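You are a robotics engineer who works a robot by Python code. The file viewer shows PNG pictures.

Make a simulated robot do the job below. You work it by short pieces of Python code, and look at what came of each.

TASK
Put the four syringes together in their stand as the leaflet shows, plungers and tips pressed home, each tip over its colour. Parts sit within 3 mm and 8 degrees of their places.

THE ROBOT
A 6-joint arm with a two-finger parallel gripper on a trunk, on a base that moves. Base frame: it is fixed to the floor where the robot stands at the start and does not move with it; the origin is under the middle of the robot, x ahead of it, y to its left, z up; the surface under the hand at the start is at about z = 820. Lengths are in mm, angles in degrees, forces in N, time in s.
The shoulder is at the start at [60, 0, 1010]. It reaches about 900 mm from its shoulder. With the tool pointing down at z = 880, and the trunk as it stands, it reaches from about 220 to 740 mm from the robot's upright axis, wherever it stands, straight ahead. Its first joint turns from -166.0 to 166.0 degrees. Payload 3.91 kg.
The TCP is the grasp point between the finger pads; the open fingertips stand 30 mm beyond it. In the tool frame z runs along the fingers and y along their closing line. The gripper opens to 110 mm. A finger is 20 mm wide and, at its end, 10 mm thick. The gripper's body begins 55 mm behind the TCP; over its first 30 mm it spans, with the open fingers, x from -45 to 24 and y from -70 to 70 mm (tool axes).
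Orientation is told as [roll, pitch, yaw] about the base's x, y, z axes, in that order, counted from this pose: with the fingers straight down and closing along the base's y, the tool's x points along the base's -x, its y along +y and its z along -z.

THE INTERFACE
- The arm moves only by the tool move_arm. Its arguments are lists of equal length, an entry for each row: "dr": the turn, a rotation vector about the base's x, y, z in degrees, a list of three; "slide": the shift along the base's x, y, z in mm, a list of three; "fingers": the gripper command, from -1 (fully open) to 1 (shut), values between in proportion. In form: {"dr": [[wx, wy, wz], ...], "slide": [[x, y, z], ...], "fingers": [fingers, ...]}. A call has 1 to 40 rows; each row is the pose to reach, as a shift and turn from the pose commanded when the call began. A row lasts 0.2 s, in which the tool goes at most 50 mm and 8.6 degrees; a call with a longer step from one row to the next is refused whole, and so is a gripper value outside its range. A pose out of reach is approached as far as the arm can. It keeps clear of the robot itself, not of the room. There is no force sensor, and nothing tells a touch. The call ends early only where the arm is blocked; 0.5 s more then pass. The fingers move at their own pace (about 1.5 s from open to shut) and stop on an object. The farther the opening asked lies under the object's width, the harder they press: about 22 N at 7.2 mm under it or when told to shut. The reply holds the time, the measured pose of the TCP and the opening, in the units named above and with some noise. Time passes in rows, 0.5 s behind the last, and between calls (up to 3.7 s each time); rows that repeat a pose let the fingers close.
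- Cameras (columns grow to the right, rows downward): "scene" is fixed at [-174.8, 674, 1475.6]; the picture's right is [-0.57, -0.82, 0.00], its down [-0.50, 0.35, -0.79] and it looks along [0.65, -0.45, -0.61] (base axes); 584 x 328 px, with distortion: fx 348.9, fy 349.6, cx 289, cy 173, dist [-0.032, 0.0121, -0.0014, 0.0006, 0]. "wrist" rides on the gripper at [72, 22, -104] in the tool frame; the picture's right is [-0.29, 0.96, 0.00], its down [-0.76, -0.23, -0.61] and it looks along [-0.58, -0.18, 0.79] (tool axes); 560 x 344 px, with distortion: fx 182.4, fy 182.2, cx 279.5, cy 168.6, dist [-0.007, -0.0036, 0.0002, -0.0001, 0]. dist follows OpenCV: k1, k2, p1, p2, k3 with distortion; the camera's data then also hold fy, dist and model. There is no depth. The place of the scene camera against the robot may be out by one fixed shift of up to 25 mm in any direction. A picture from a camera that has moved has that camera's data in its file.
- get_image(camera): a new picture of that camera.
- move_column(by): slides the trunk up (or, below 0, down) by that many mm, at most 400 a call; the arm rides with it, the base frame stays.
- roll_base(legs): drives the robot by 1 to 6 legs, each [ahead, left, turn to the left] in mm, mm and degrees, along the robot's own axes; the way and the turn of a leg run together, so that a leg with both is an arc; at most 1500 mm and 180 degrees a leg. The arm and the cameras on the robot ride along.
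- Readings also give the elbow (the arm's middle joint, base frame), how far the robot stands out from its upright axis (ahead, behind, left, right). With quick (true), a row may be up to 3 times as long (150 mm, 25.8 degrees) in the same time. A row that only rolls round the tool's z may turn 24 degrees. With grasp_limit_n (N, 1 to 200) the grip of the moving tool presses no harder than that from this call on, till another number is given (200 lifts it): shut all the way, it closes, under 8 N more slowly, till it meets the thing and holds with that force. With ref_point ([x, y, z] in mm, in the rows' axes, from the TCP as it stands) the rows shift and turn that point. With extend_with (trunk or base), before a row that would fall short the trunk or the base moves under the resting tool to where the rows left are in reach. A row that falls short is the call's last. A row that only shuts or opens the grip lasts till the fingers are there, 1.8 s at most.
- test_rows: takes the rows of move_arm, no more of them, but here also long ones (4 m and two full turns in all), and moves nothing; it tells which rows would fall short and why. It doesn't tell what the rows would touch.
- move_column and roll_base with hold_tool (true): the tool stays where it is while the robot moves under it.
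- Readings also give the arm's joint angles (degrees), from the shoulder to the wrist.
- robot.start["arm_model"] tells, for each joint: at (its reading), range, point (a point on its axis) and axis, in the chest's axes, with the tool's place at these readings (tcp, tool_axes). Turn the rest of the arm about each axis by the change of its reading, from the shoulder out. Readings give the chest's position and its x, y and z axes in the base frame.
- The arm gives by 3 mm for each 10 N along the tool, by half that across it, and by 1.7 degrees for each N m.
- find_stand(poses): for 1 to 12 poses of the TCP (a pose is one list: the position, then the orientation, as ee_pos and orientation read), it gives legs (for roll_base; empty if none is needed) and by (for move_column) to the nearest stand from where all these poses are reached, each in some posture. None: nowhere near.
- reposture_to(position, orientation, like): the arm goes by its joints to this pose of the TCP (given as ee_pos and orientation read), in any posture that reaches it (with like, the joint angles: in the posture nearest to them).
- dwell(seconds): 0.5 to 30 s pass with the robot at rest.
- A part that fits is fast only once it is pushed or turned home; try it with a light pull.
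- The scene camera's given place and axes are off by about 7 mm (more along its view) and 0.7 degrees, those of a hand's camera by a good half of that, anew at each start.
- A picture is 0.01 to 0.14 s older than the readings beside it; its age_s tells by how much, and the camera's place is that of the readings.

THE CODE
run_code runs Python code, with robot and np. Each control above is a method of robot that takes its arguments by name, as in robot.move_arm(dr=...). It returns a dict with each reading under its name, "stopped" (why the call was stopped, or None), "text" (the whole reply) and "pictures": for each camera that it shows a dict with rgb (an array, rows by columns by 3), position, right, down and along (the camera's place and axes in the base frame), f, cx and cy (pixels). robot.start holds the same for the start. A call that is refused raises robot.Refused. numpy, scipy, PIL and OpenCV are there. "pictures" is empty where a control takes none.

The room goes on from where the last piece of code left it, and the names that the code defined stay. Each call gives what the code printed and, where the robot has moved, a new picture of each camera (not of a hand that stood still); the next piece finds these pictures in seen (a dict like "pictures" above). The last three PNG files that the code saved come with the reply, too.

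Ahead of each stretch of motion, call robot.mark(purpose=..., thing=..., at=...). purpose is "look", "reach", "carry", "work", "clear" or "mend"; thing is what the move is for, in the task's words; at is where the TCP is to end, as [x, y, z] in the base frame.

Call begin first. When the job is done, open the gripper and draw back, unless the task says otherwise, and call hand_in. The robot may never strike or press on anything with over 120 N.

Request:
begin()

```text
The code runs in /workdir/runs/start0.
t: 0.0
ee_pos: [366.5, -11.2, 1080.2]
orientation: [0.0, -0.1, 0.0]
gripper_width: 110.3
joint angles: [2.1, 1.6, 0.0, 98.5, 0.0, 79.8, -2.1]
elbow: [36.4, 0.2, 1375.2]
trunk travel left (down, up): [-450.0, 140.0]
robot x, y, heading: [3.7, 1.5, 0.1]
stands out: [411.0, 296.0, 296.0, 296.0]
chest position: [-0.7, 1.0, 1011.7]
chest axes: [[1.0, 0.0, -0.0002], [0.0, 1.0, -0.0004], [0.0002, 0.0004, 1.0]]
at 0 s; pictures: scene, wrist
```

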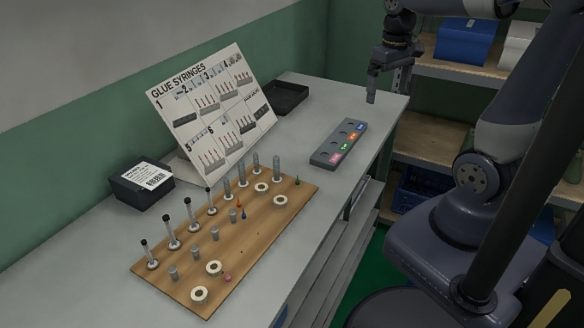

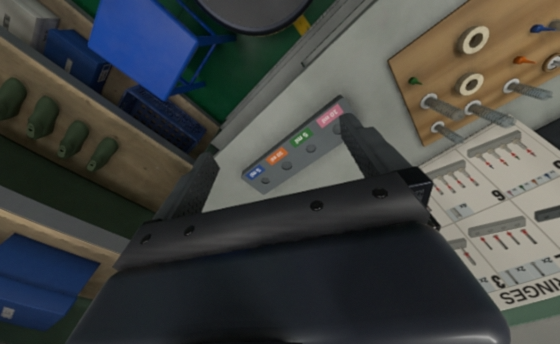

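```python
import cv2, os
from PIL import Image
print(robot.start.keys())
print(robot.start['arm_model'])
for k,p in robot.start['pictures'].items():
    print(k,{a:(b if a!='rgb' else b.shape) for a,b in p.items()})
def save(p,name,box=None,s=3):
    im=p['rgb'] if isinstance(p,dict) else p
    if box: im=im[box[1]:box[3],box[0]:box[2]]
    im=cv2.resize(im,None,fx=s,fy=s,interpolation=cv2.INTER_CUBIC)
    Image.fromarray(im).save(name)
S0=robot.start['pictures']['scene'];W0=robot.start['pictures']['wrist']
save(S0,'a.png',(135,35,295,195),7)
save(S0,'b.png',(120,140,330,328),6)
save(W0,'c.png',(230,0,560,344),4)
print(os.getcwd())
```

```text
dict_keys(['stopped', 'text', 't', 'ee_pos', 'orientation', 'gripper_width', 'joint angles', 'elbow', 'trunk travel left (down, up)', 'robot x, y, heading', 'stands out', 'chest position', 'chest axes', 'pictures', 'arm_model'])
{'at': [2.11, 1.62, 0.0, 98.55, 0.0, 79.83, -2.11], 'range': [[-164.0, 164.0], [-84.0, 118.0], [0.0, 0.0], [2.0, 152.0], [-164.0, 164.0], [-115.0, 115.0], [-172.0, 172.0]], 'point': [[59.9, -0.4, -165.5], [59.8, -0.5, 0.2], [62.9, -0.6, 109.3], [40.1, 0.1, 364.9], [140.6, -3.6, 316.4], [365.3, -11.8, 276.1], [365.3, -11.8, 206.1]], 'axis': [[0.0002, 0.0004, -1.0], [0.0368, 0.9993, 0.0005], [0.0, 0.0, 0.0], [0.0368, 0.9993, 0.0005], [0.9836, -0.0361, -0.1764], [0.0368, 0.9993, 0.0004], [0.0001, 0.0004, -1.0]], 'slides': [False, False, False, False, False, False, False], 'tcp': [365.3, -11.7, 71.1], 'tool_axes': [[-1.0, 0.0, -0.0001], [0.0, 1.0, 0.0004], [0.0001, 0.0004, -1.0]]}
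scene {'position': array([-174.8,  674. , 1475.6]), 'right': array([-0.5744, -0.8186,  0.    ]), 'down': array([-0.5032,  0.3531, -0.7887]), 'along': array([ 0.6457, -0.453 , -0.6147]), 'f': 348.9, 'cx': 289.0, 'cy': 173.0, 'fy': 349.6, 'dist': array([-0.032 ,  0.0121, -0.0014,  0.0006,  0.    ]), 'model': 'radial', 'age_s': 0.117, 'rgb': (328, 584, 3)}
wrist {'position': array([ 294.1,   12.3, 1184. ]), 'right': array([2.905e-01, 9.569e-01, 1.000e-04]), 'down': array([ 0.7598, -0.2307,  0.6078]), 'along': array([ 0.5816, -0.1765, -0.7941]), 'f': 182.4, 'cx': 279.5, 'cy': 168.6, 'fy': 182.2, 'dist': array([-0.007 , -0.0036,  0.0002, -0.0001,  0.    ]), 'model': 'radial', 'age_s': 0.111, 'rgb': (344, 560, 3)}
/workdir/runs/start0
at 0 s; pictures: a.png, b.png, c.png
```

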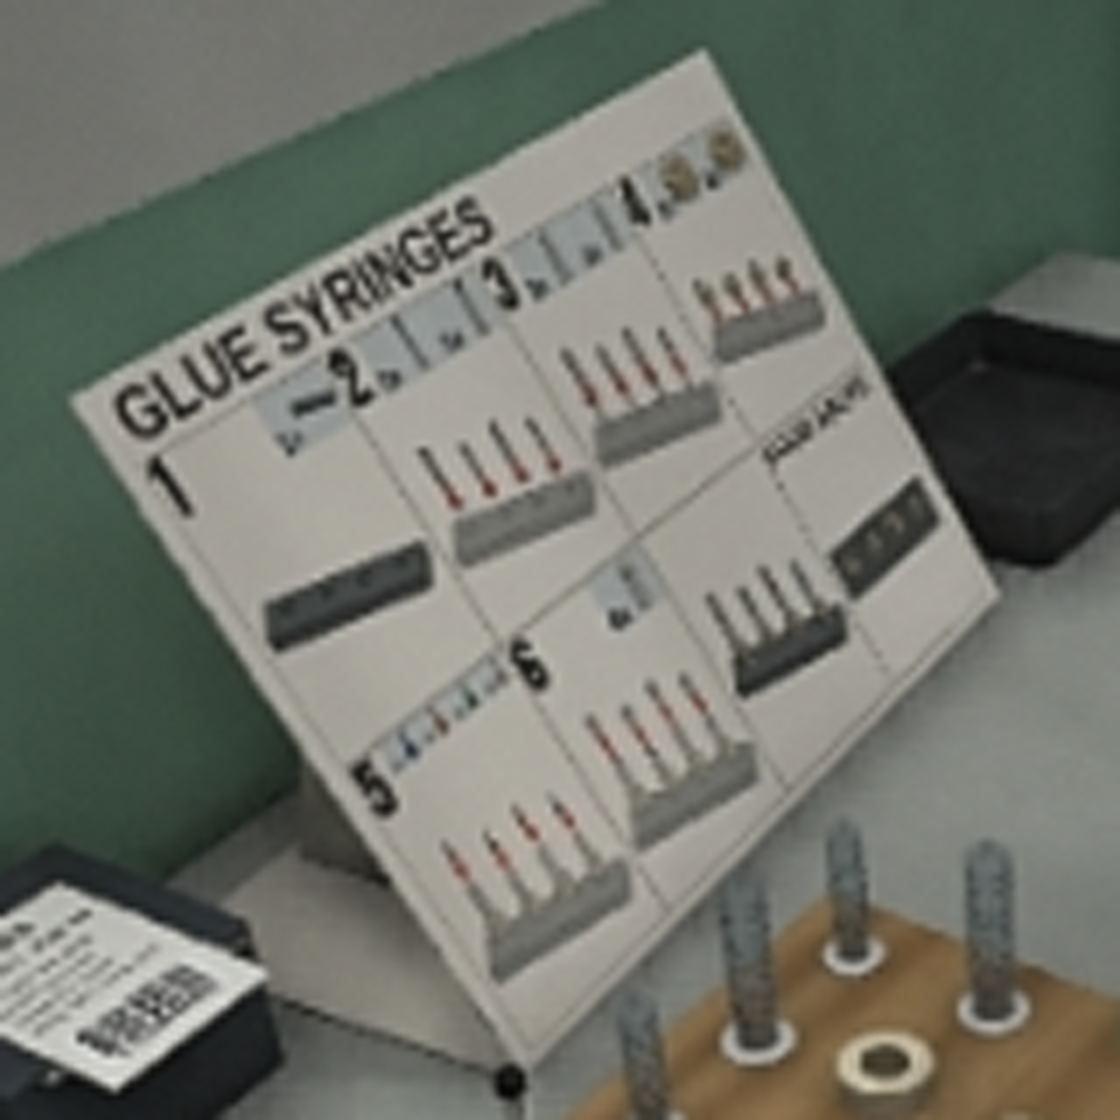

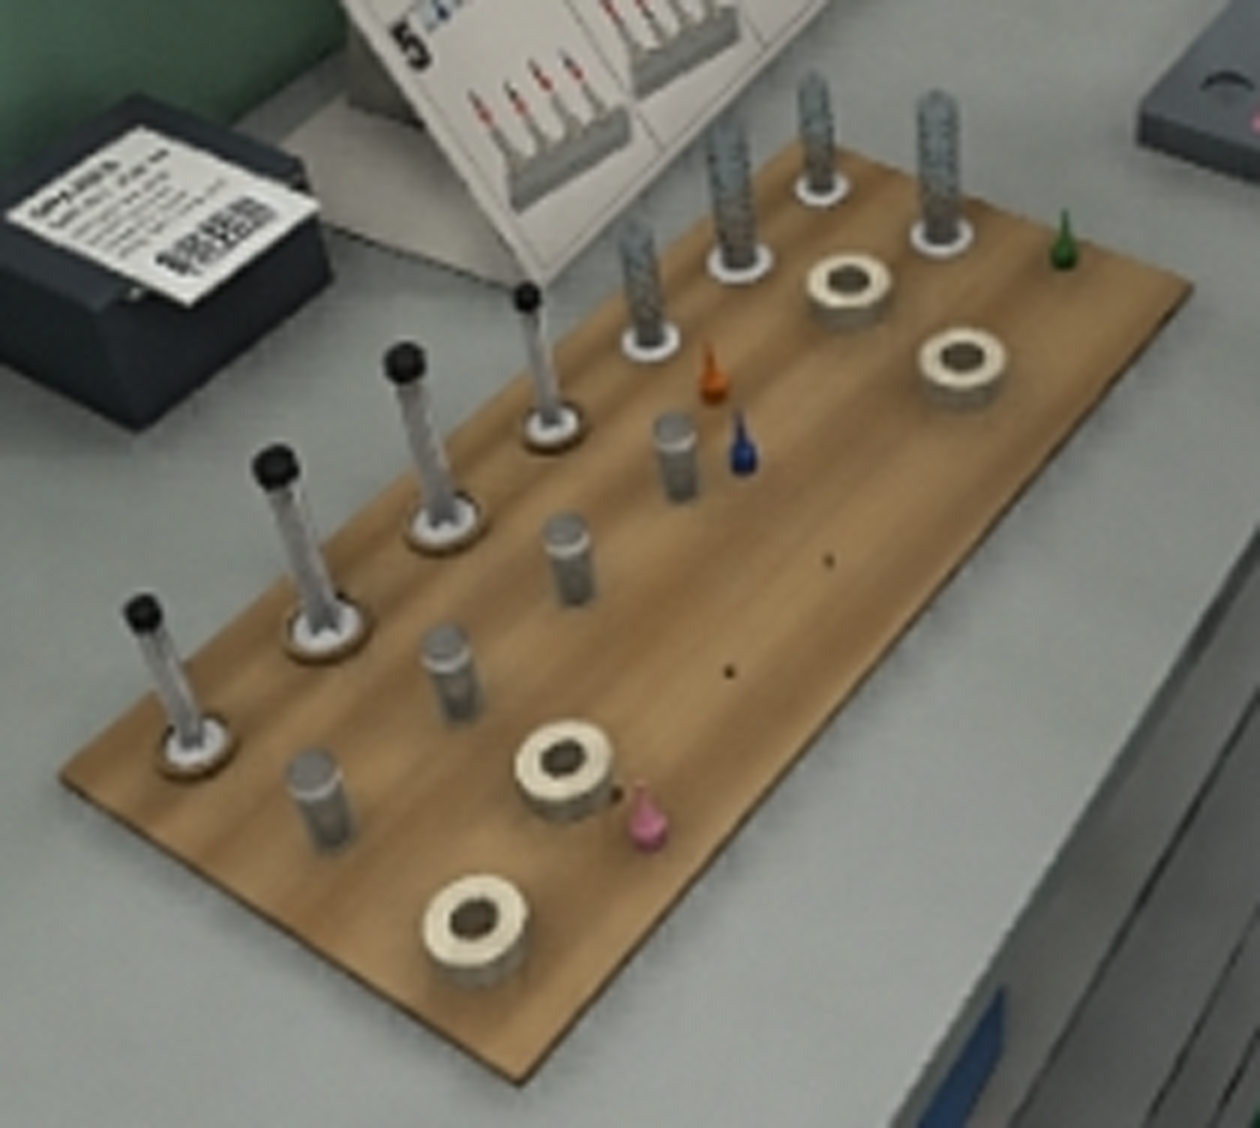

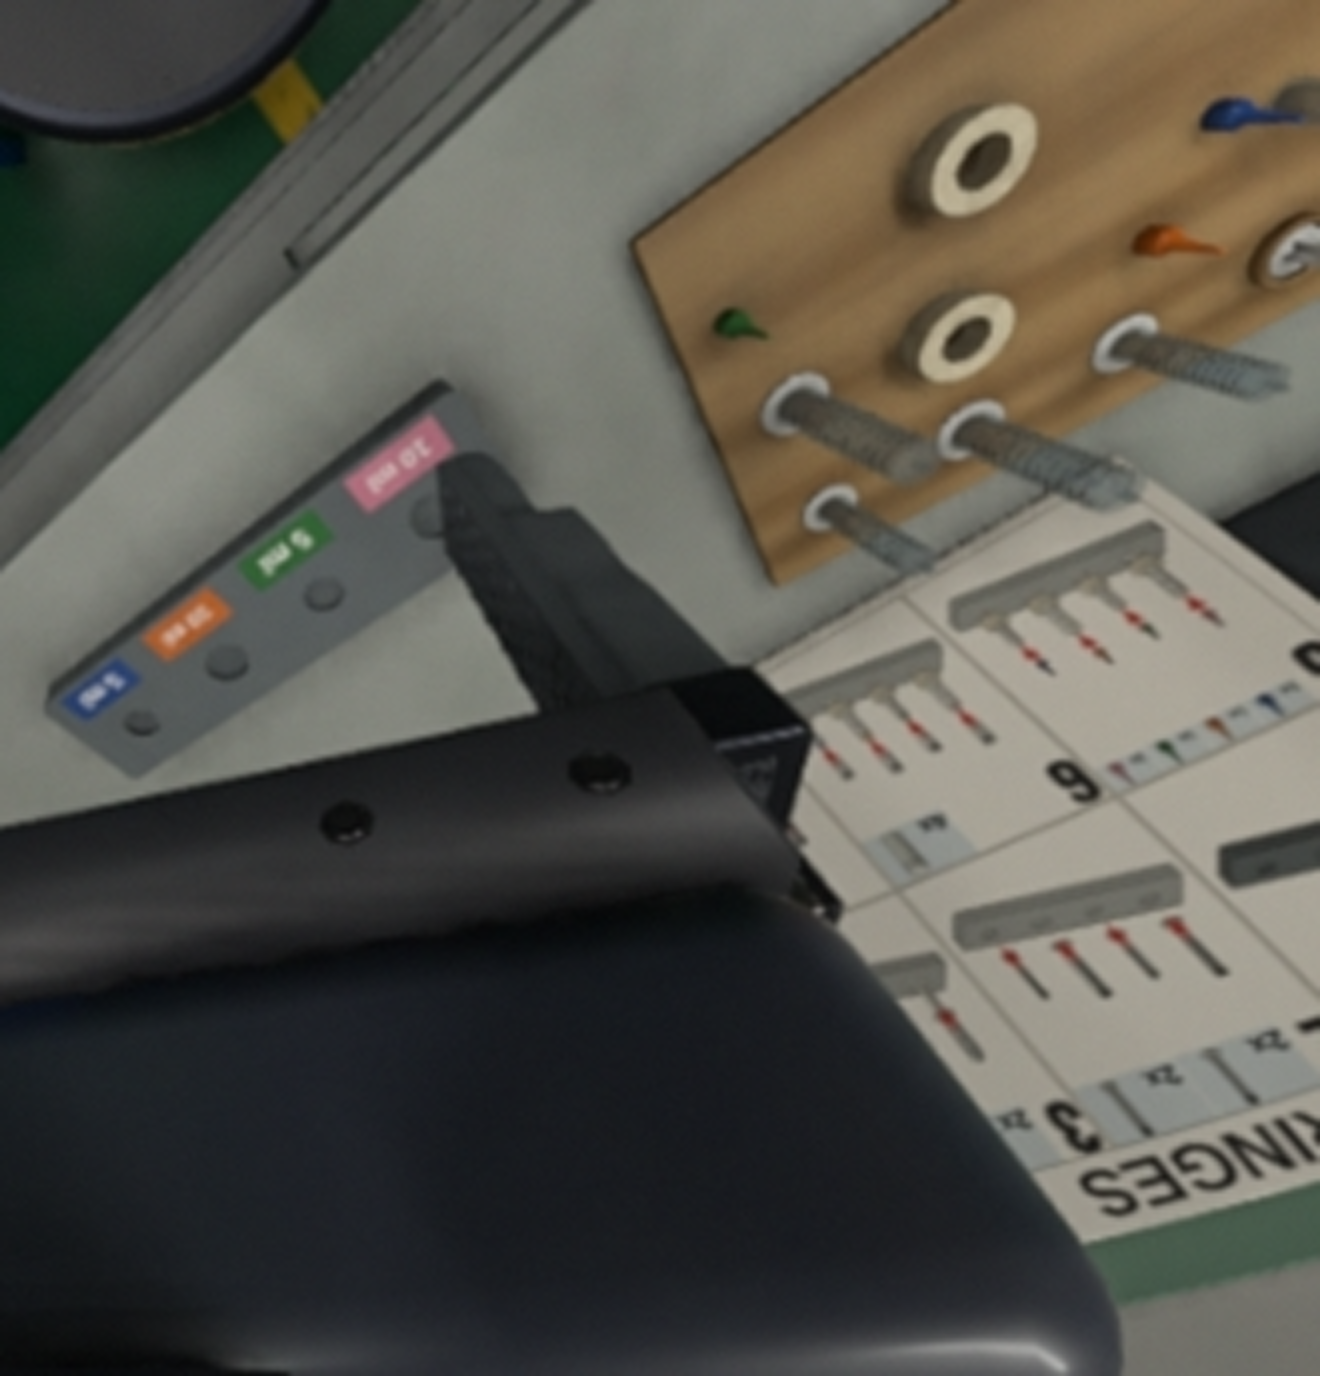

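```python
from scipy.spatial.transform import Rotation as Rot
from scipy.optimize import least_squares
def snap(cam,n=8):
    ps=[robot.get_image(camera=cam) for _ in range(n)]
    ps=[p['pictures'][cam] for p in ps]
    q=dict(ps[0]); q['f32']=np.mean([p['rgb'].astype(np.float32) for p in ps],0); q['rgb']=np.clip(q['f32']+.5,0,255).astype(np.uint8)
    for k in ('position','right','down','along'): q[k]=np.mean([p[k] for p in ps],0)
    q['all']=ps
    return q
r=robot.get_image(camera='wrist'); print(r.keys(), r['text'])
S0=snap('scene',12); W0=snap('wrist',12)
print([p['position'] for p in W0['all']])
print(np.std([p['rgb'].astype(float) for p in W0['all']],0).mean(),np.std([p['rgb'].astype(float) for p in S0['all']],0).mean())
def ray(p,uv):
    K=np.array([[p['f'],0,p['cx']],[0,p['fy'],p['cy']],[0,0,1]])
    x=cv2.undistortPoints(np.array(uv,float).reshape(-1,1,2),K,np.array(p['dist'])).reshape(-1,2)
    d=x[:,:1]*p['right']+x[:,1:]*p['down']+p['along']
    return d/np.linalg.norm(d,axis=1,keepdims=True)
def onz(p,uv,z):
    d=ray(p,uv); t=(z-p['position'][2])/d[:,2]
    return (p['position']+d*t[:,None]).squeeze()
def proj(p,X):
    X=np.atleast_2d(X)-p['position']
    c=np.stack([X@p['right'],X@p['down'],X@p['along']],1)
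    x,y=c[:,0]/c[:,2],c[:,1]/c[:,2]
    k1,k2,p1,p2,k3=p['dist']; r2=x*x+y*y
    f=1+k1*r2+k2*r2*r2+k3*r2**3
    xd=x*f+2*p1*x*y+p2*(r2+2*x*x); yd=y*f+p1*(r2+2*y*y)+2*p2*x*y
    return np.stack([p['f']*xd+p['cx'],p['fy']*yd+p['cy']],1)
def tri(obs):
    A=np.zeros((3,3));b=np.zeros(3)
    for p,uv in obs:
        d=ray(p,uv)[0];M=np.eye(3)-np.outer(d,d);A+=M;b+=M@p['position']
    X=np.linalg.solve(A,b)
    return X,[np.round(proj(p,X)[0]-uv,1) for p,uv in obs]
def zoom(p,name,box,s=6,grid=10,pts=None,gam=1.0,lines=None):
    im=p['f32'] if 'f32' in p else p['rgb'].astype(np.float32)
    im=im[box[1]:box[3],box[0]:box[2]]
    im=cv2.resize(im,None,fx=s,fy=s,interpolation=cv2.INTER_CUBIC)
    im=(np.clip(im/255,0,1)**gam*255).astype(np.uint8).copy()
    f=lambda u,v:(int(round((u-box[0]+.5)*s-.5)),int(round((v-box[1]+.5)*s-.5)))
    if grid:
        for u in range((box[0]//grid+1)*grid,box[2],grid):
            x=f(u,0)[0];cv2.line(im,(x,0),(x,8),(255,255,0),1);cv2.putText(im,str(u),(x-12,20),0,.4,(255,255,0),1)
        for v in range((box[1]//grid+1)*grid,box[3],grid):
            y=f(0,v)[1];cv2.line(im,(0,y),(8,y),(255,255,0),1);cv2.putText(im,str(v),(10,y+4),0,.4,(255,255,0),1)
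    if pts is not None:
        for u,v in pts: cv2.circle(im,f(u,v),1,(255,0,0),-1)
    if name: Image.fromarray(im).save(name)
    return im
zoom(S0,'a.png',(295,105,380,180),12)
zoom(S0,'b.png',(120,140,330,328),6)
zoom(W0,'c.png',(230,0,560,200),4)
```

```text
dict_keys(['stopped', 'text', 'taken', 'pictures']) taken
[array([ 294.1,   12.3, 1184. ]), array([ 294.1,   12.3, 1184. ]), array([ 294.1,   12.3, 1184. ]), array([ 294.1,   12.3, 1184. ]), array([ 294.1,   12.3, 1184. ]), array([ 294.1,   12.3, 1184. ]), array([ 294.1,   12.3, 1184. ]), array([ 294.1,   12.3, 1184. ]), array([ 294.1,   12.3, 1184. ]), array([ 294.1,   12.3, 1184. ]), array([ 294.1,   12.3, 1184. ]), array([ 294.1,   12.3, 1184. ])]
2.6974140504500532 0.7333918122906012
at 0 s; pictures: a.png, b.png, c.png
```

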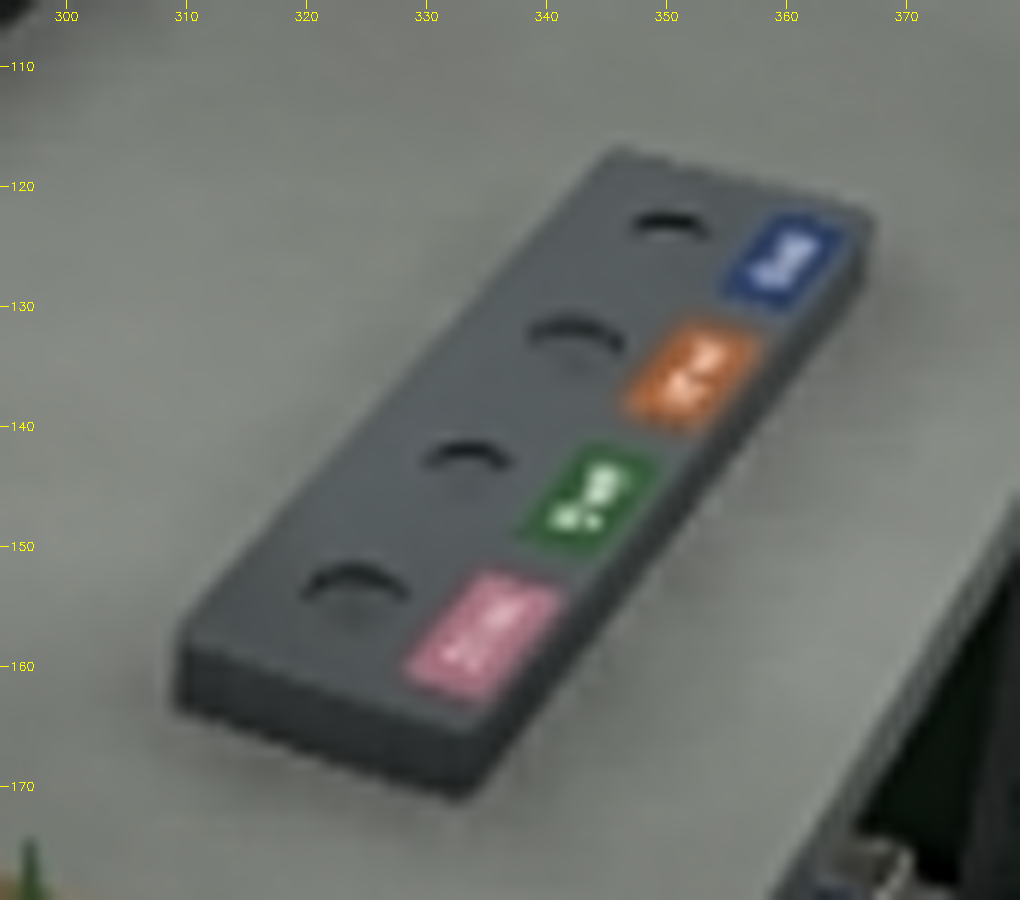

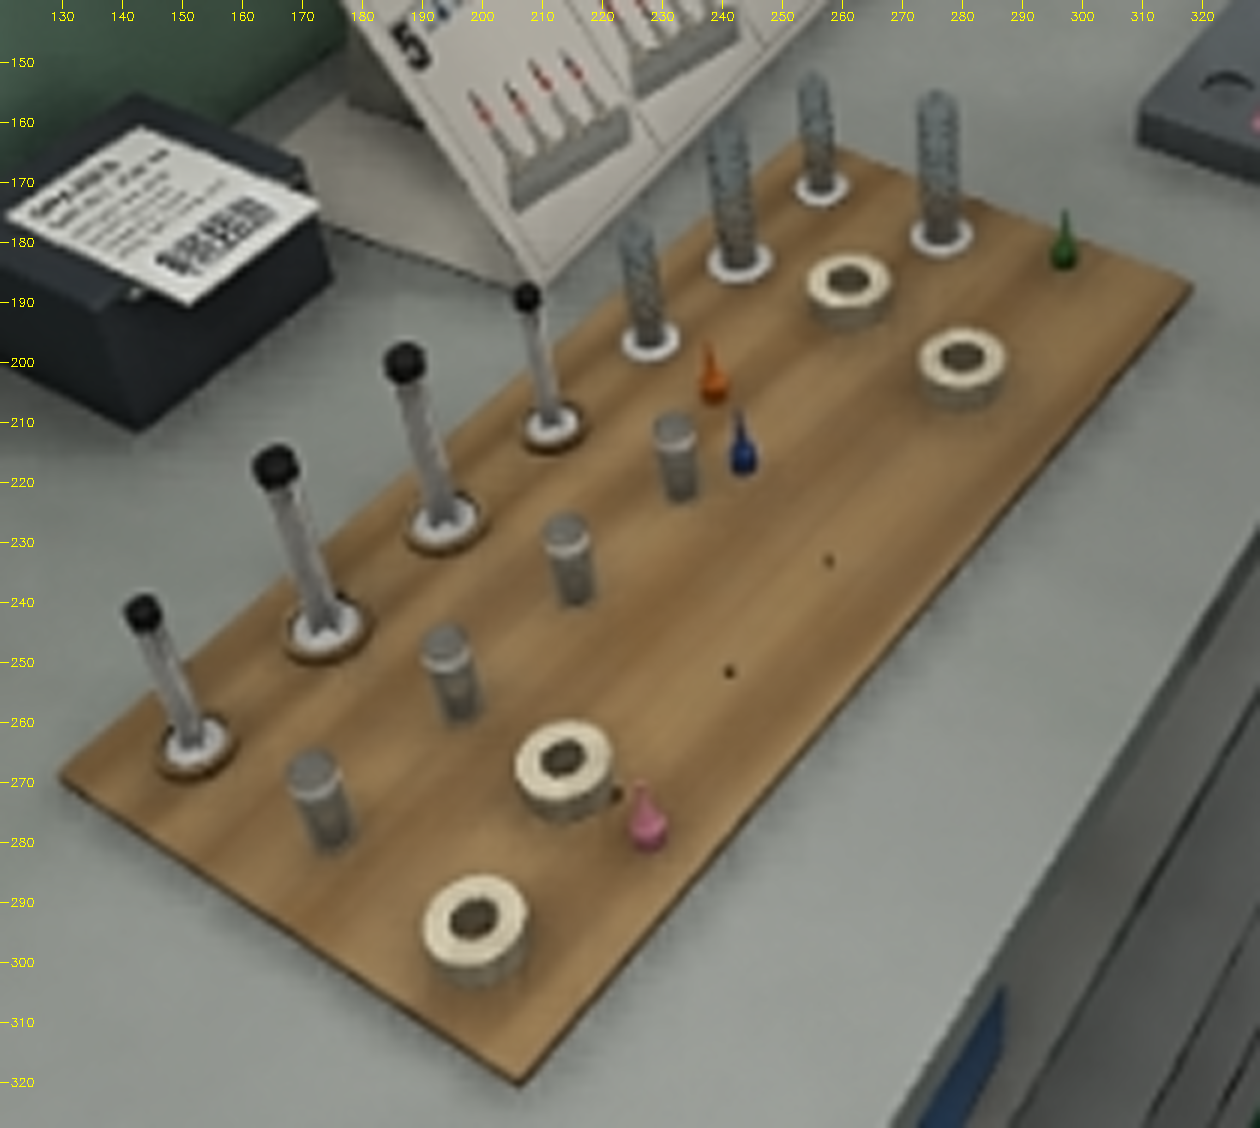

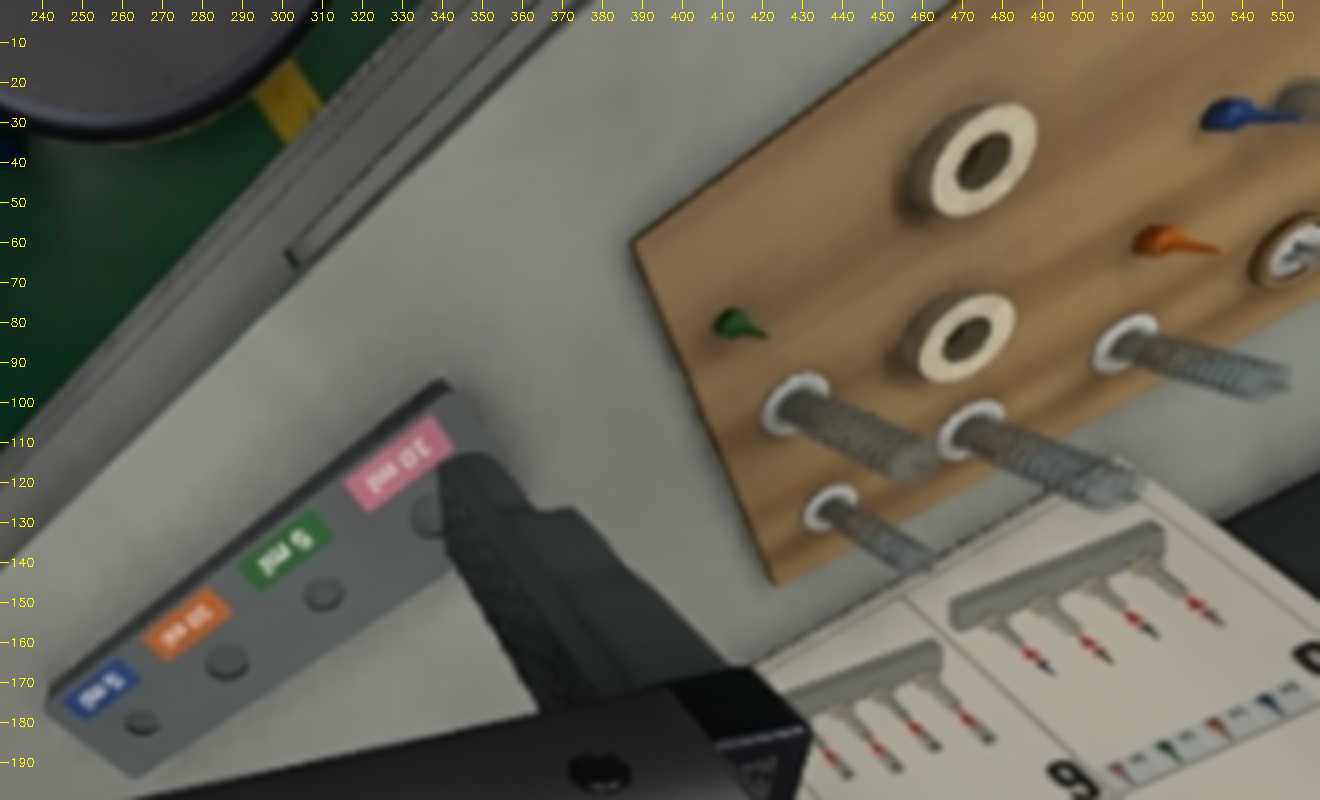

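```python
np.set_printoptions(precision=1,suppress=True,linewidth=160)
sb=lambda x,y:(120+(x+.5)/6-.5,140+(y+.5)/6-.5)
sa=lambda x,y:(295+(x+.5)/12-.5,105+(y+.5)/12-.5)
wc=lambda x,y:(230+(x+.5)/4-.5,(y+.5)/4-.5)
pairs={'corner_near':(sb(1192,286),wc(633,243)),'corner_far':(sb(812,137),wc(778,585)),
'ringA':(sb(962,358),wc(983,160)),'ringB':(sb(848,281),wc(966,338)),
'bar1':(sb(821,187),wc(831,507)),'bar2':(sb(941,235),wc(796,403)),'bar3':(sb(740,262),wc(971,429)),'bar4':(sb(650,341),wc(1126,343)),
'bar1t':(sb(812,76),wc(932,565)),'bar2t':(sb(937,94),wc(930,466)),'bar4t':(sb(636,220),wc(1283,379)),
'green_t':(sb(1066,208),wc(767,336)),'or_t':(sb(708,343),wc(1222,250)),
'Lpink':(sa(484,636),wc(399,463)),'Lgreen':(sa(588,497),wc(285,549)),'Lor':(sa(693,375),wc(187,624)),'Lblue':(sa(784,262),wc(100,690)),
'h2':(sa(467,463),wc(323,594)),'h3':(sa(576,340),wc(227,662)),'h4':(sa(670,231),wc(141,722))}
for k,(a,b) in pairs.items():
    X,e=tri([(S0,a),(W0,b)]);print(k,X,e)
for k,uv in dict(P1=(196,745),P2=(326,628),P3=(445,520),P4=(551,425),c1=(62,775),c2=(520,1083),cap1=(329,835),cap2=(460,708),cap3=(575,592),cap4=(680,490),pink=(648,838),blue=(744,466),orange=(713,395),green=(1063,261)).items():
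    print(k,onz(S0,sb(*uv),825))
print([onz(S0,sa(*uv),838) for uv in [(355,585),(467,463),(576,340),(670,231)]])
```

```text
corner_near [387.9 174.3 838.9] [array([1.3, 0.9]), array([1.6, 2.2])]
corner_far [588.1 261.9 838.2] [array([1.2, 1.9]), array([1.7, 2.7])]
ringA [394.3 298.4 851.2] [array([1.7, 1.6]), array([2.4, 3.4])]
ringB [466.4 312.8 850.8] [array([1.8, 2. ]), array([2.5, 3.6])]
bar1 [545.6 280.5 839.8] [array([1.7, 2.2]), array([2.3, 3.5])]
bar2 [481.  252.2 840.6] [array([1.7, 1.9]), array([2.2, 3.2])]
bar3 [521.2 340.3 837.4] [array([1.6, 2.2]), array([2.3, 3.3])]
bar4 [497.1 400.6 835.9] [array([1.7, 2.2]), array([2.5, 3.5])]
bar1t [544.8 281.5 905.3] [array([1.8, 2.8]), array([3.1, 4.7])]
bar2t [480.9 252.2 921.3] [array([1.8, 2.5]), array([3.2, 4.7])]
bar4t [494.9 399.  903.5] [array([2.2, 3.3]), array([4.3, 5.6])]
green_t [431.7 214.2 872.2] [array([1.8, 1.8]), array([2.5, 3.6])]
or_t [450.5 392.8 865.2] [array([1.8, 2.2]), array([2.9, 3.9])]
Lpink [444.4  65.3 863. ] [array([1.4, 1. ]), array([1.8, 2.3])]
Lgreen [470.5   6.3 867.5] [array([1.6, 1.2]), array([2. , 2.5])]
Lor [494.2 -51.6 872.7] [array([1.3, 1. ]), array([1.6, 2.1])]
Lblue [ 518.6 -108.6  876.9] [array([1.3, 0.9]), array([1.6, 1.9])]
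h2 [503.7  19.  864.3] [array([1.5, 1.4]), array([1.9, 2.7])]
h3 [526.2 -38.8 870.9] [array([1.4, 1.3]), array([1.7, 2.5])]
h4 [550.6 -96.3 874.3] [array([1.5, 1.3]), array([1.7, 2.4])]
P1 [412.1 644.7 825. ]
P2 [439.4 582.7 825. ]
P3 [467.6 519.5 825. ]
P4 [494.7 457.7 825. ]
c1 [427.2 691.  825. ]
c2 [215.4 600.6 825. ]
cap1 [344.3 617.4 825. ]
cap2 [371.1 554.4 825. ]
cap3 [399.4 491.7 825. ]
cap4 [426.2 429.3 825. ]
pink [276.5 521.8 825. ]
blue [423.1 399.6 825. ]
orange [470.5 389.  825. ]
green [456.4 203.5 825. ]
[array([514.2,  53.1, 838. ]), array([542.2, -10.4, 838. ]), array([573.6, -79.2, 838. ]), array([ 604.3, -144.9,  838. ])]
at 0 s; pictures: none, as the robot has not moved
```

```python
def adj(p,d):
    q=dict(p);R=Rot.from_rotvec(np.radians(d[3:6])).as_matrix()
    q['position']=p['position']+d[:3]
    for k in('right','down','along'): q[k]=R@p[k]
    return q
keys=list(pairs)
X0=np.array([tri([(S0,pairs[k][0]),(W0,pairs[k][1])])[0] for k in keys])
ix={k:i for i,k in enumerate(keys)}
def res(x):
    s=adj(S0,x[:6]);w=adj(W0,x[6:12]);X=x[12:].reshape(-1,3)
    r=[((proj(s,X)-np.array([pairs[k][0] for k in keys]))/.4).ravel(),((proj(w,X)-np.array([pairs[k][1] for k in keys]))/.5).ravel(),x[:3]/14,x[3:6]/.45,x[6:9]/2.5,x[9:12]/.25]
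    for g in (['corner_near','corner_far'],['bar1','bar2','bar3','bar4'],['Lpink','Lgreen','Lor','Lblue','h2','h3','h4'],['ringA','ringB']):
        z=X[[ix[k] for k in g],2]; r.append((z-z.mean())/.3)
    r.append([(X[0,2]-823)/5])
    return np.concatenate(r)
o=least_squares(res,np.r_[np.zeros(12),X0.ravel()]);print(o.x[:12],o.cost)
for k,X in zip(keys,o.x[12:].reshape(-1,3)):print(k,X)
Sa=adj(S0,o.x[:6]);Wa=adj(W0,o.x[6:12]);zb=o.x[14]
L={}
for k,uv in dict(P1=(196,745),P2=(326,628),P3=(445,520),P4=(551,425),c1=(62,775),c2=(520,1083),cap1=(329,835),cap2=(460,708),cap3=(575,592),cap4=(680,490),pink=(648,838),blue=(744,466),orange=(713,395),green=(1063,261)).items():
    L[k]=onz(Sa,sb(*uv),zb);print(k,L[k])
print('edge',onz(Sa,[(360,178),(268,328),(409,97)],zb-3))
print('edgeW',onz(Wa,[wc(0,572),wc(595,0)],zb-3))
print('leaflet',onz(Sa,[(210,188),(277,120)],zb-3))
zoom(S0,'a.png',(250,150,584,328),4,20,gam=.6)
zoom(W0,'b.png',(60,0,420,160),4,20,gam=.6)
```

```text
[ -1.7  -0.6 -20.8   0.2   0.1   0.    0.1   0.    1.1   0.    0.2  -0. ] 10.835577277302823
corner_near [387.1 180.4 821.2]
corner_far [590.  267.6 821.3]
ringA [391.6 306.3 836.9]
ringB [464.7 319.7 836.9]
bar1 [546.1 286.5 824. ]
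bar2 [481.  258.7 824. ]
bar3 [519.8 346.6 824. ]
bar4 [494.4 406.9 824. ]
bar1t [544.6 287.1 891.2]
bar2t [480.4 258.6 906.8]
bar4t [492.  405.1 891.5]
green_t [431.2 220.9 855.3]
or_t [447.3 399.8 853.4]
Lpink [449.3  66.9 838.3]
Lgreen [479.6   3.3 838.3]
Lor [509.  -60.7 838.3]
Lblue [ 539.2 -125.2  838.3]
h2 [512.1  17.4 838.3]
h3 [541.2 -46.3 838.3]
h4 [ 570.7 -110.1  838.3]
P1 [393.1 647.7 821.2]
P2 [419.4 587.5 821.2]
P3 [446.6 526.2 821.2]
P4 [472.7 466.2 821.2]
c1 [407.9 692.8 821.2]
c2 [202.  604.7 821.2]
cap1 [327.2 621.2 821.2]
cap2 [353.1 560.  821.2]
cap3 [380.4 499.2 821.2]
cap4 [406.2 438.6 821.2]
pink [261.2 528.2 821.2]
blue [403.1 409.8 821.2]
orange [449.  399.7 821.2]
green [434.7 220.1 821.2]
edge [[ 350.3   54.4  818.2]
 [ 122.   514.8  818.2]
 [ 616.8 -481.3  818.2]]
edgeW [[ 456.6 -156.2  818.2]
 [ 300.1  164.7  818.2]]
leaflet [[560.4 429.8 818.2]
 [770.7  65.2 818.2]]
at 0 s; pictures: a.png, b.png
```

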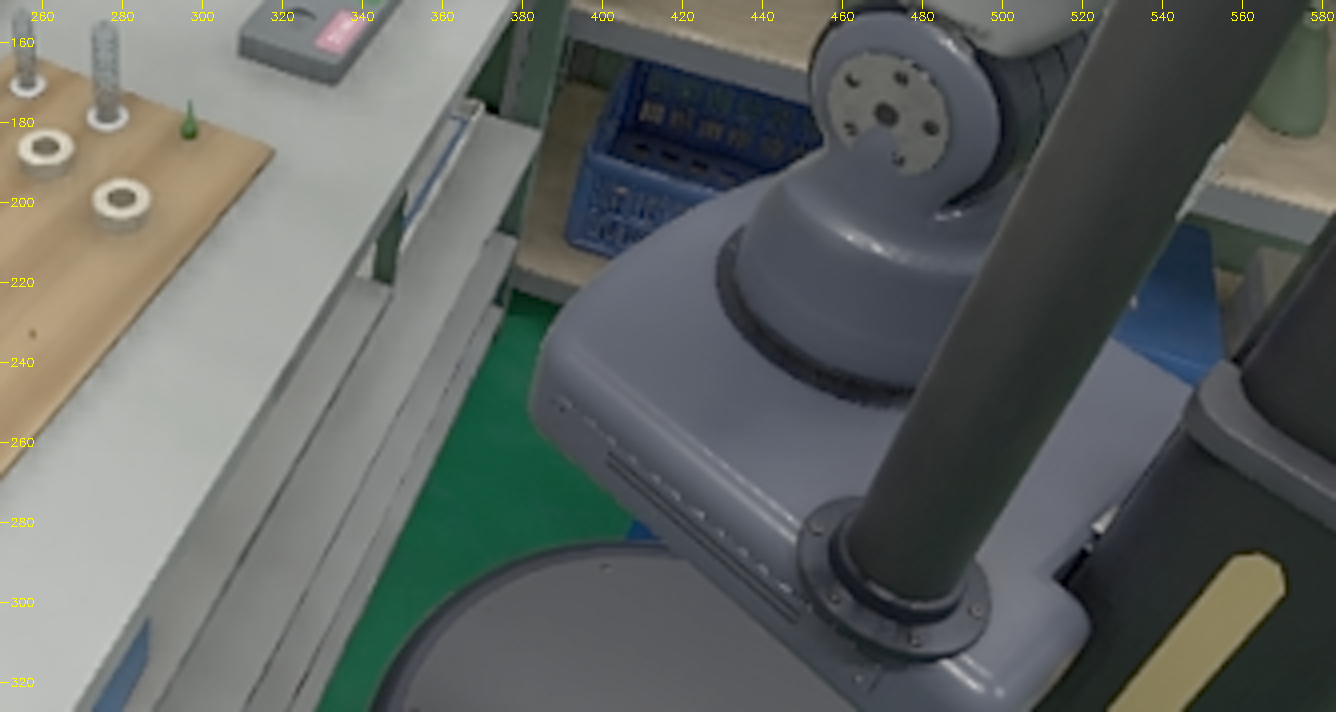

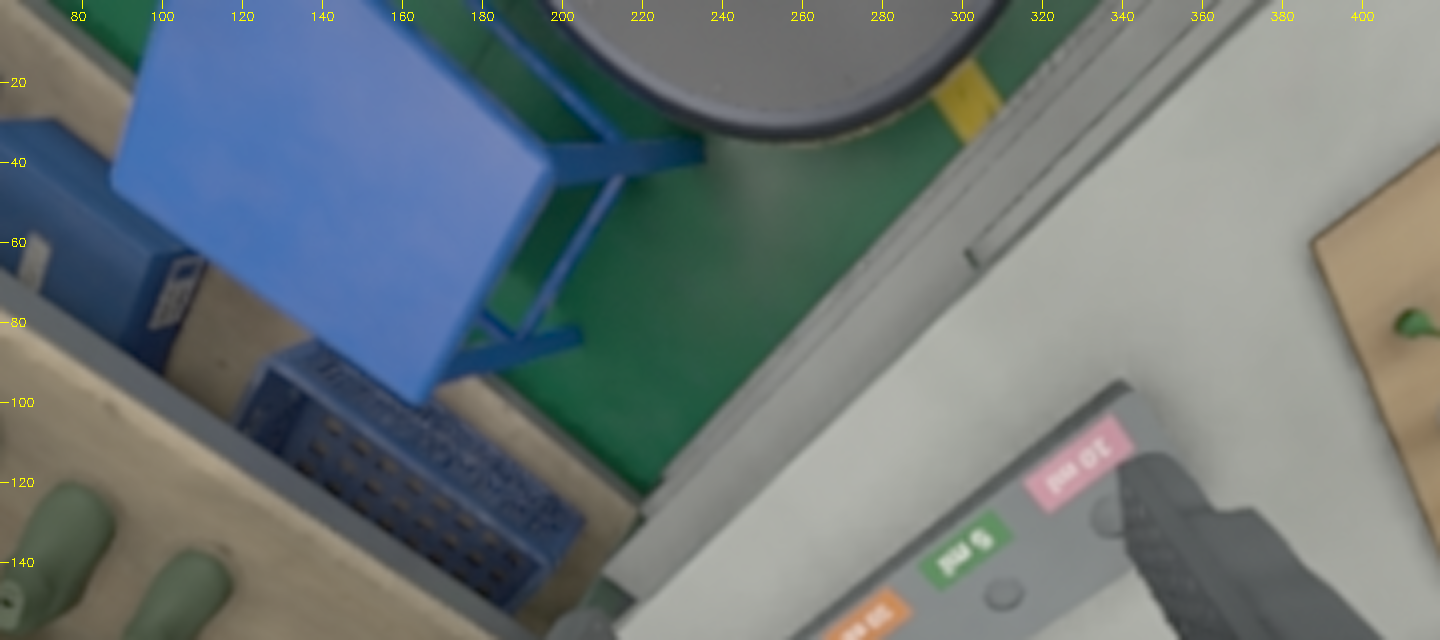

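```python
LOG=[]
def show(r):
    print({k:r[k] for k in ('t','ee_pos','orientation','gripper_width','stopped') if k in r})
robot.mark(purpose='reach',thing='plunger',at=[473,466,900])
r=robot.roll_base(legs=[[-62,120,0]]);print(r['text']);cur=r
W1=snap('wrist',10);S1=snap('scene',6)
print({k:W1[k] for k in ('position','right','down','along')})
zoom(W1,'a.png',(160,0,560,344),3,20)
```

```text
t: 1.6
ee_pos: [303.5, 111.6, 1080.6]
orientation: [-0.1, -0.1, -0.1]
gripper_width: 110.3
joint angles: [2.1, 1.6, 0.0, 98.6, 0.0, 79.8, -2.1]
elbow: [-22.4, 120.8, 1374.1]
trunk travel left (down, up): [-450.0, 140.0]
robot x, y, heading: [-65.8, 127.7, -0.1]
stands out: [411.0, 296.0, 296.0, 296.0]
chest position: [-63.1, 121.5, 1009.8]
chest axes: [[1.0, -0.0016, -0.0001], [0.0016, 1.0, -0.0005], [0.0001, 0.0005, 1.0]]
{'position': array([ 230.7,  132.4, 1184.4]), 'right': array([ 0.3,  1. , -0. ]), 'down': array([ 0.8, -0.2,  0.6]), 'along': array([ 0.6, -0.2, -0.8])}
at 2 s; pictures: scene, wrist, a.png
```

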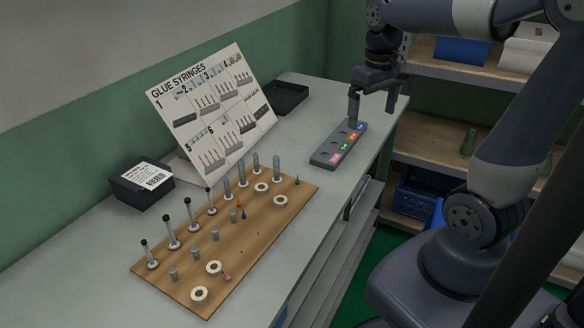

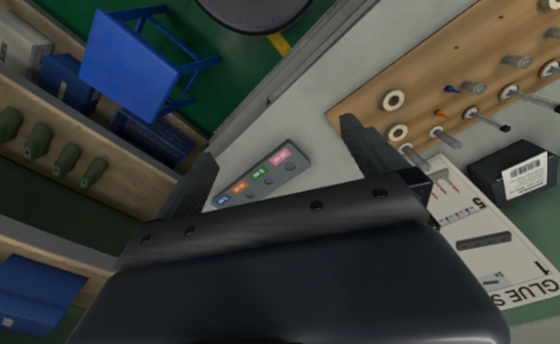

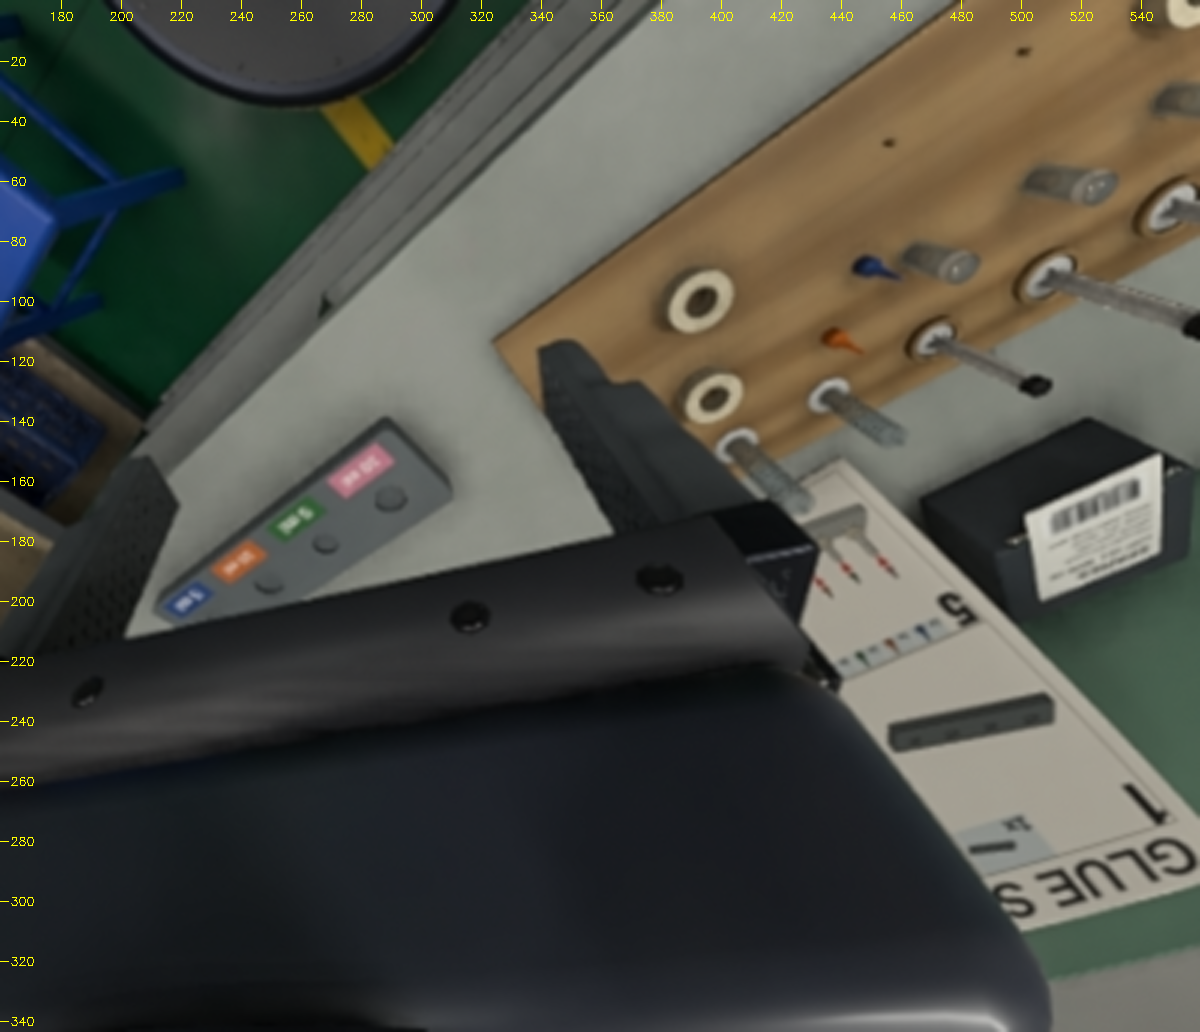

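```python
np.set_printoptions(precision=2,suppress=True,linewidth=170)
w1=lambda x,y:(160+(x+.5)/3-.5,(y+.5)/3-.5)
W1a=adj(W1,o.x[6:12])
for k,a,b in [('P4top',sb(527,297),w1(1035,385)),('P4base',sb(551,425),w1(933,340)),('P3base',sb(445,520),w1(1048,276)),('P3top',sb(404,362),w1(1197,326)),('cap4top',sb(675,428),w1(958,264)),('cap3top',sb(566,530),w1(1098,186)),('h1',sa(355,578),w1(390,498)),('ringA',sb(962,358),w1(701,300))]:
    print(k,*tri([(Sa,a),(W1a,b)]))
R0=np.diag([-1.,1,-1])
def Rof(rpy): return Rot.from_euler('xyz',rpy,degrees=True)
CMD={'p':np.array([303.6,110.9,1080.5]),'R':Rof([-0.05,-0.08,-0.08]),'w':110.}
def fw(w): return float(np.clip(1-w/55,-1,1))
def send(P,Rs,Ws,**kw):
    global cur
    sl=[(p-CMD['p']).tolist() for p in P]
    dr=[(R*CMD['R'].inv()).as_rotvec(degrees=True).tolist() for R in Rs]
    r=robot.move_arm(dr=dr,slide=sl,fingers=[fw(w) for w in Ws],**kw)
    CMD['p']=np.array(P[-1],float);CMD['R']=Rs[-1];CMD['w']=Ws[-1];cur=r
    LOG.append((CMD['p'].copy(),CMD['R'],r['ee_pos'],r['orientation'],r['gripper_width'],r['t']))
    print('cmd',CMD['p'],CMD['R'].as_euler('xyz',degrees=True),'read',r['ee_pos'],r['orientation'],'w',r['gripper_width'],'t',r['t'],'STOP '+str(r['stopped']) if r['stopped'] else '')
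    return r
def plan(wps,rpy=None,w=None,v=220,acc=450,blend=35,wspan=(0,1),rspan=(0,1),vend=None):
    pts=[CMD['p']]+[np.array(p,float) for p in wps]
    path=[pts[0]]
    for i in range(1,len(pts)-1):
        a,b,c=pts[i-1:i+2];la=np.linalg.norm(b-a);lc=np.linalg.norm(c-b)
        p0=b+(a-b)/la*min(blend,la*(.5 if i>1 else .6));p1=b+(c-b)/lc*min(blend,lc*(.5 if i<len(pts)-2 else .6))
        path+=[(1-t)**2*p0+2*t*(1-t)*b+t*t*p1 for t in np.linspace(0,1,12)]
    path.append(pts[-1]);path=np.array(path)
    s=np.r_[0,np.cumsum(np.linalg.norm(np.diff(path,axis=0),axis=1))];Lg=s[-1]
    R1=CMD['R'] if rpy is None else Rof(rpy);rv=(R1*CMD['R'].inv()).as_rotvec(degrees=True)
    w1_=CMD['w'] if w is None else w
    T=Lg/v+v/acc if Lg>v*v/acc else 2*np.sqrt(Lg/acc)
    n=max(1,int(np.ceil(T/.2)))
    while True:
        T=n*.2;t=np.arange(1,n+1)*.2
        ta=min(T/2,max(v/acc,.2));vm=1/(T-ta)
        u=np.where(t<ta,.5*vm*t*t/ta,np.where(t>T-ta,1-.5*vm*(T-t)**2/ta,vm*(t-ta/2)))
        ur=np.clip((u-rspan[0])/(rspan[1]-rspan[0]),0,1)
        if np.diff(np.r_[0,ur]).max()*np.linalg.norm(rv)<8.3 and np.diff(np.r_[0,u]).max()*Lg<49:break
        n+=1
    P=[np.array([np.interp(x*Lg,s,path[:,k]) for k in range(3)]) for x in u] if Lg>1e-6 else [pts[-1]]*n
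    Rs=[Rot.from_rotvec(rv*x,degrees=True)*CMD['R'] for x in ur]
    uw=np.clip((u-wspan[0])/(wspan[1]-wspan[0]),0,1)
    return P,Rs,[CMD['w']+(w1_-CMD['w'])*x for x in uw]
def go(wps,limit=None,**kw):
    P,Rs,Ws=plan(wps,**kw)
    return send(P,Rs,Ws,**({} if limit is None else {'grasp_limit_n':limit}))
def test(wps,**kw):
    P,Rs,Ws=plan(wps,**kw)
    print(robot.test_rows(dr=[(R*CMD['R'].inv()).as_rotvec(degrees=True).tolist() for R in Rs],slide=[(p-CMD['p']).tolist() for p in P],fingers=[fw(w) for w in Ws])['text'])
V={}
def look(name,n=8,scene=True):
    q=snap('wrist',n);q['cmd']=(CMD['p'].copy(),CMD['R']);q['read']=(np.array(cur['ee_pos']),np.array(cur['orientation']));q['w']=cur['gripper_width'];q['cur']={k:v for k,v in cur.items() if k!='pictures'}
    del q['all']
    if scene:
        q['S']=snap('scene',4);del q['S']['all']
    V[name]=q;return q
for tgt in ([393,648,1010],[393,648,900],[571,-110,1050],[571,-110,880]): test([tgt],rpy=[0,0,25])
```

```text
P4top [469.86 466.63 896.01] [array([0. , 0.1]), array([0.1, 0.1])]
P4base [470.57 466.88 823.2 ] [array([-0., -0.]), array([ 0., -0.])]
P3base [443.81 526.84 823.84] [array([0., 0.]), array([0.1, 0. ])]
P3top [446.12 526.7  908.83] [array([0.2, 0.3]), array([0.4, 0.4])]
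cap4top [403.3  437.23 857.12] [array([0.4, 0.4]), array([0.5, 0.7])]
cap3top [378.02 498.32 857.84] [array([0.1, 0.2]), array([0.2, 0.3])]
h1 [480.9   81.22 842.1 ] [array([0.5, 0.4]), array([0.5, 0.7])]
ringA [391.41 305.83 836.34] [array([0.1, 0.1]), array([0.2, 0.2])]
every row is in reach
every row is in reach
every row is in reach
every row is in reach
at 2 s; pictures: scene, wrist
```

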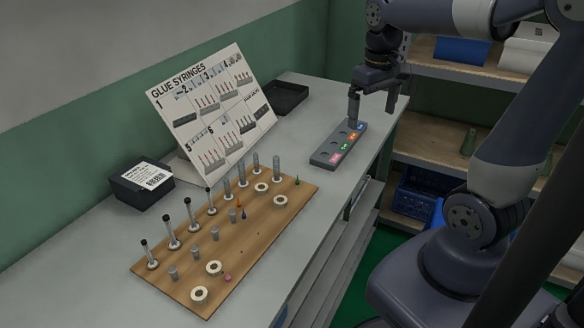

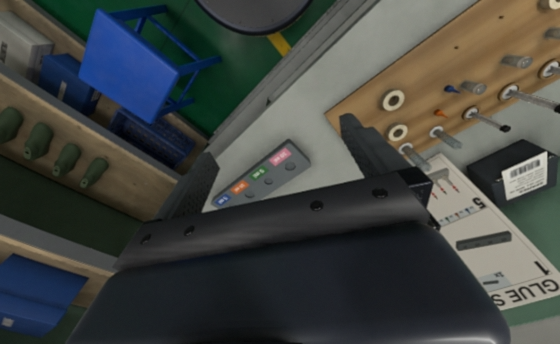

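```python
for nm,q in (('w0',W0),('w1',W1)): V[nm]=q
W1['cmd']=(CMD['p'].copy(),CMD['R']);W1['S']=S1;W1['w']=110.3
robot.mark(purpose='reach',thing='5 ml plunger',at=[470,467,910])
go([[402,320,1010]],rpy=[0,0,15],w=70)
q=look('a1');zoom(q,'a.png',(100,0,560,260),3,20)
```

```text
cmd [ 402.  320. 1010.] [ 0.  0. 15.] read [402.8, 319.1, 1010.5] [-0.1, 0.0, 15.3] w 69.8 t 4.8
at 5 s; pictures: scene, wrist, a.png
```

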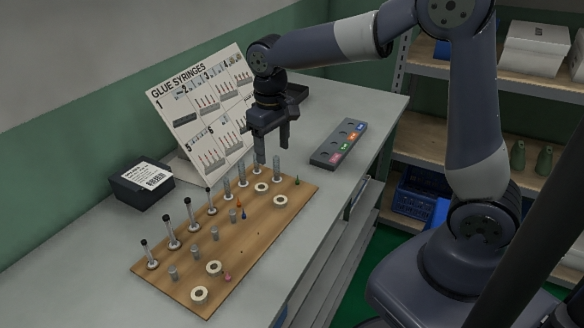

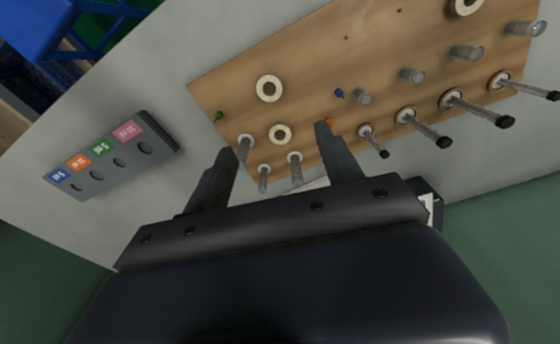

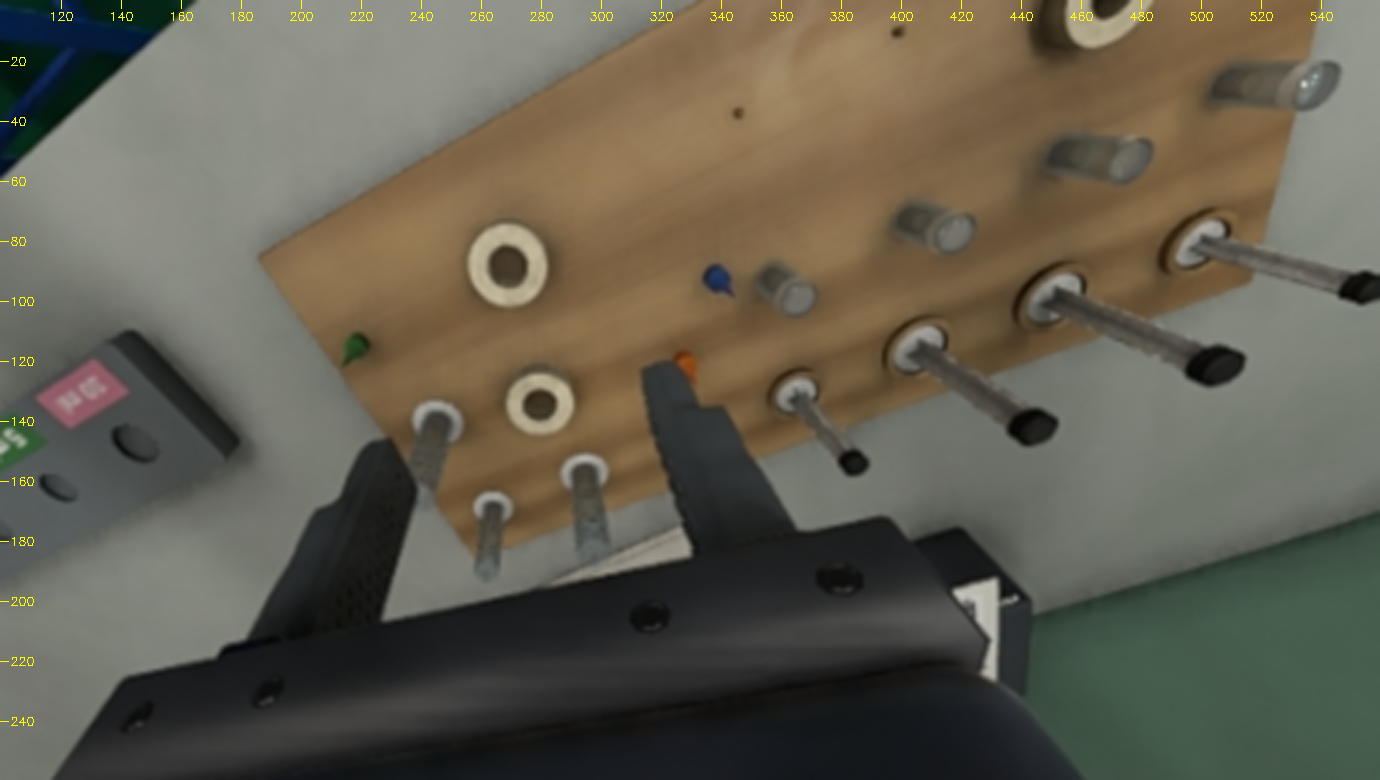

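```python
go([[462,452,965],[470.5,466.7,945]],rpy=[0,0,25],w=36)
q=look('a2');zoom(q,'a.png',(100,0,560,220),3,20);zoom(q,'b.png',(220,70,340,200),8,10)
```

```text
cmd [470.5 466.7 945. ] [ 0.  0. 25.] read [464.2, 464.7, 945.0] [-0.3, 0.3, 24.8] w 36.2 t 6.9
at 7 s; pictures: scene, wrist, a.png, b.png
```

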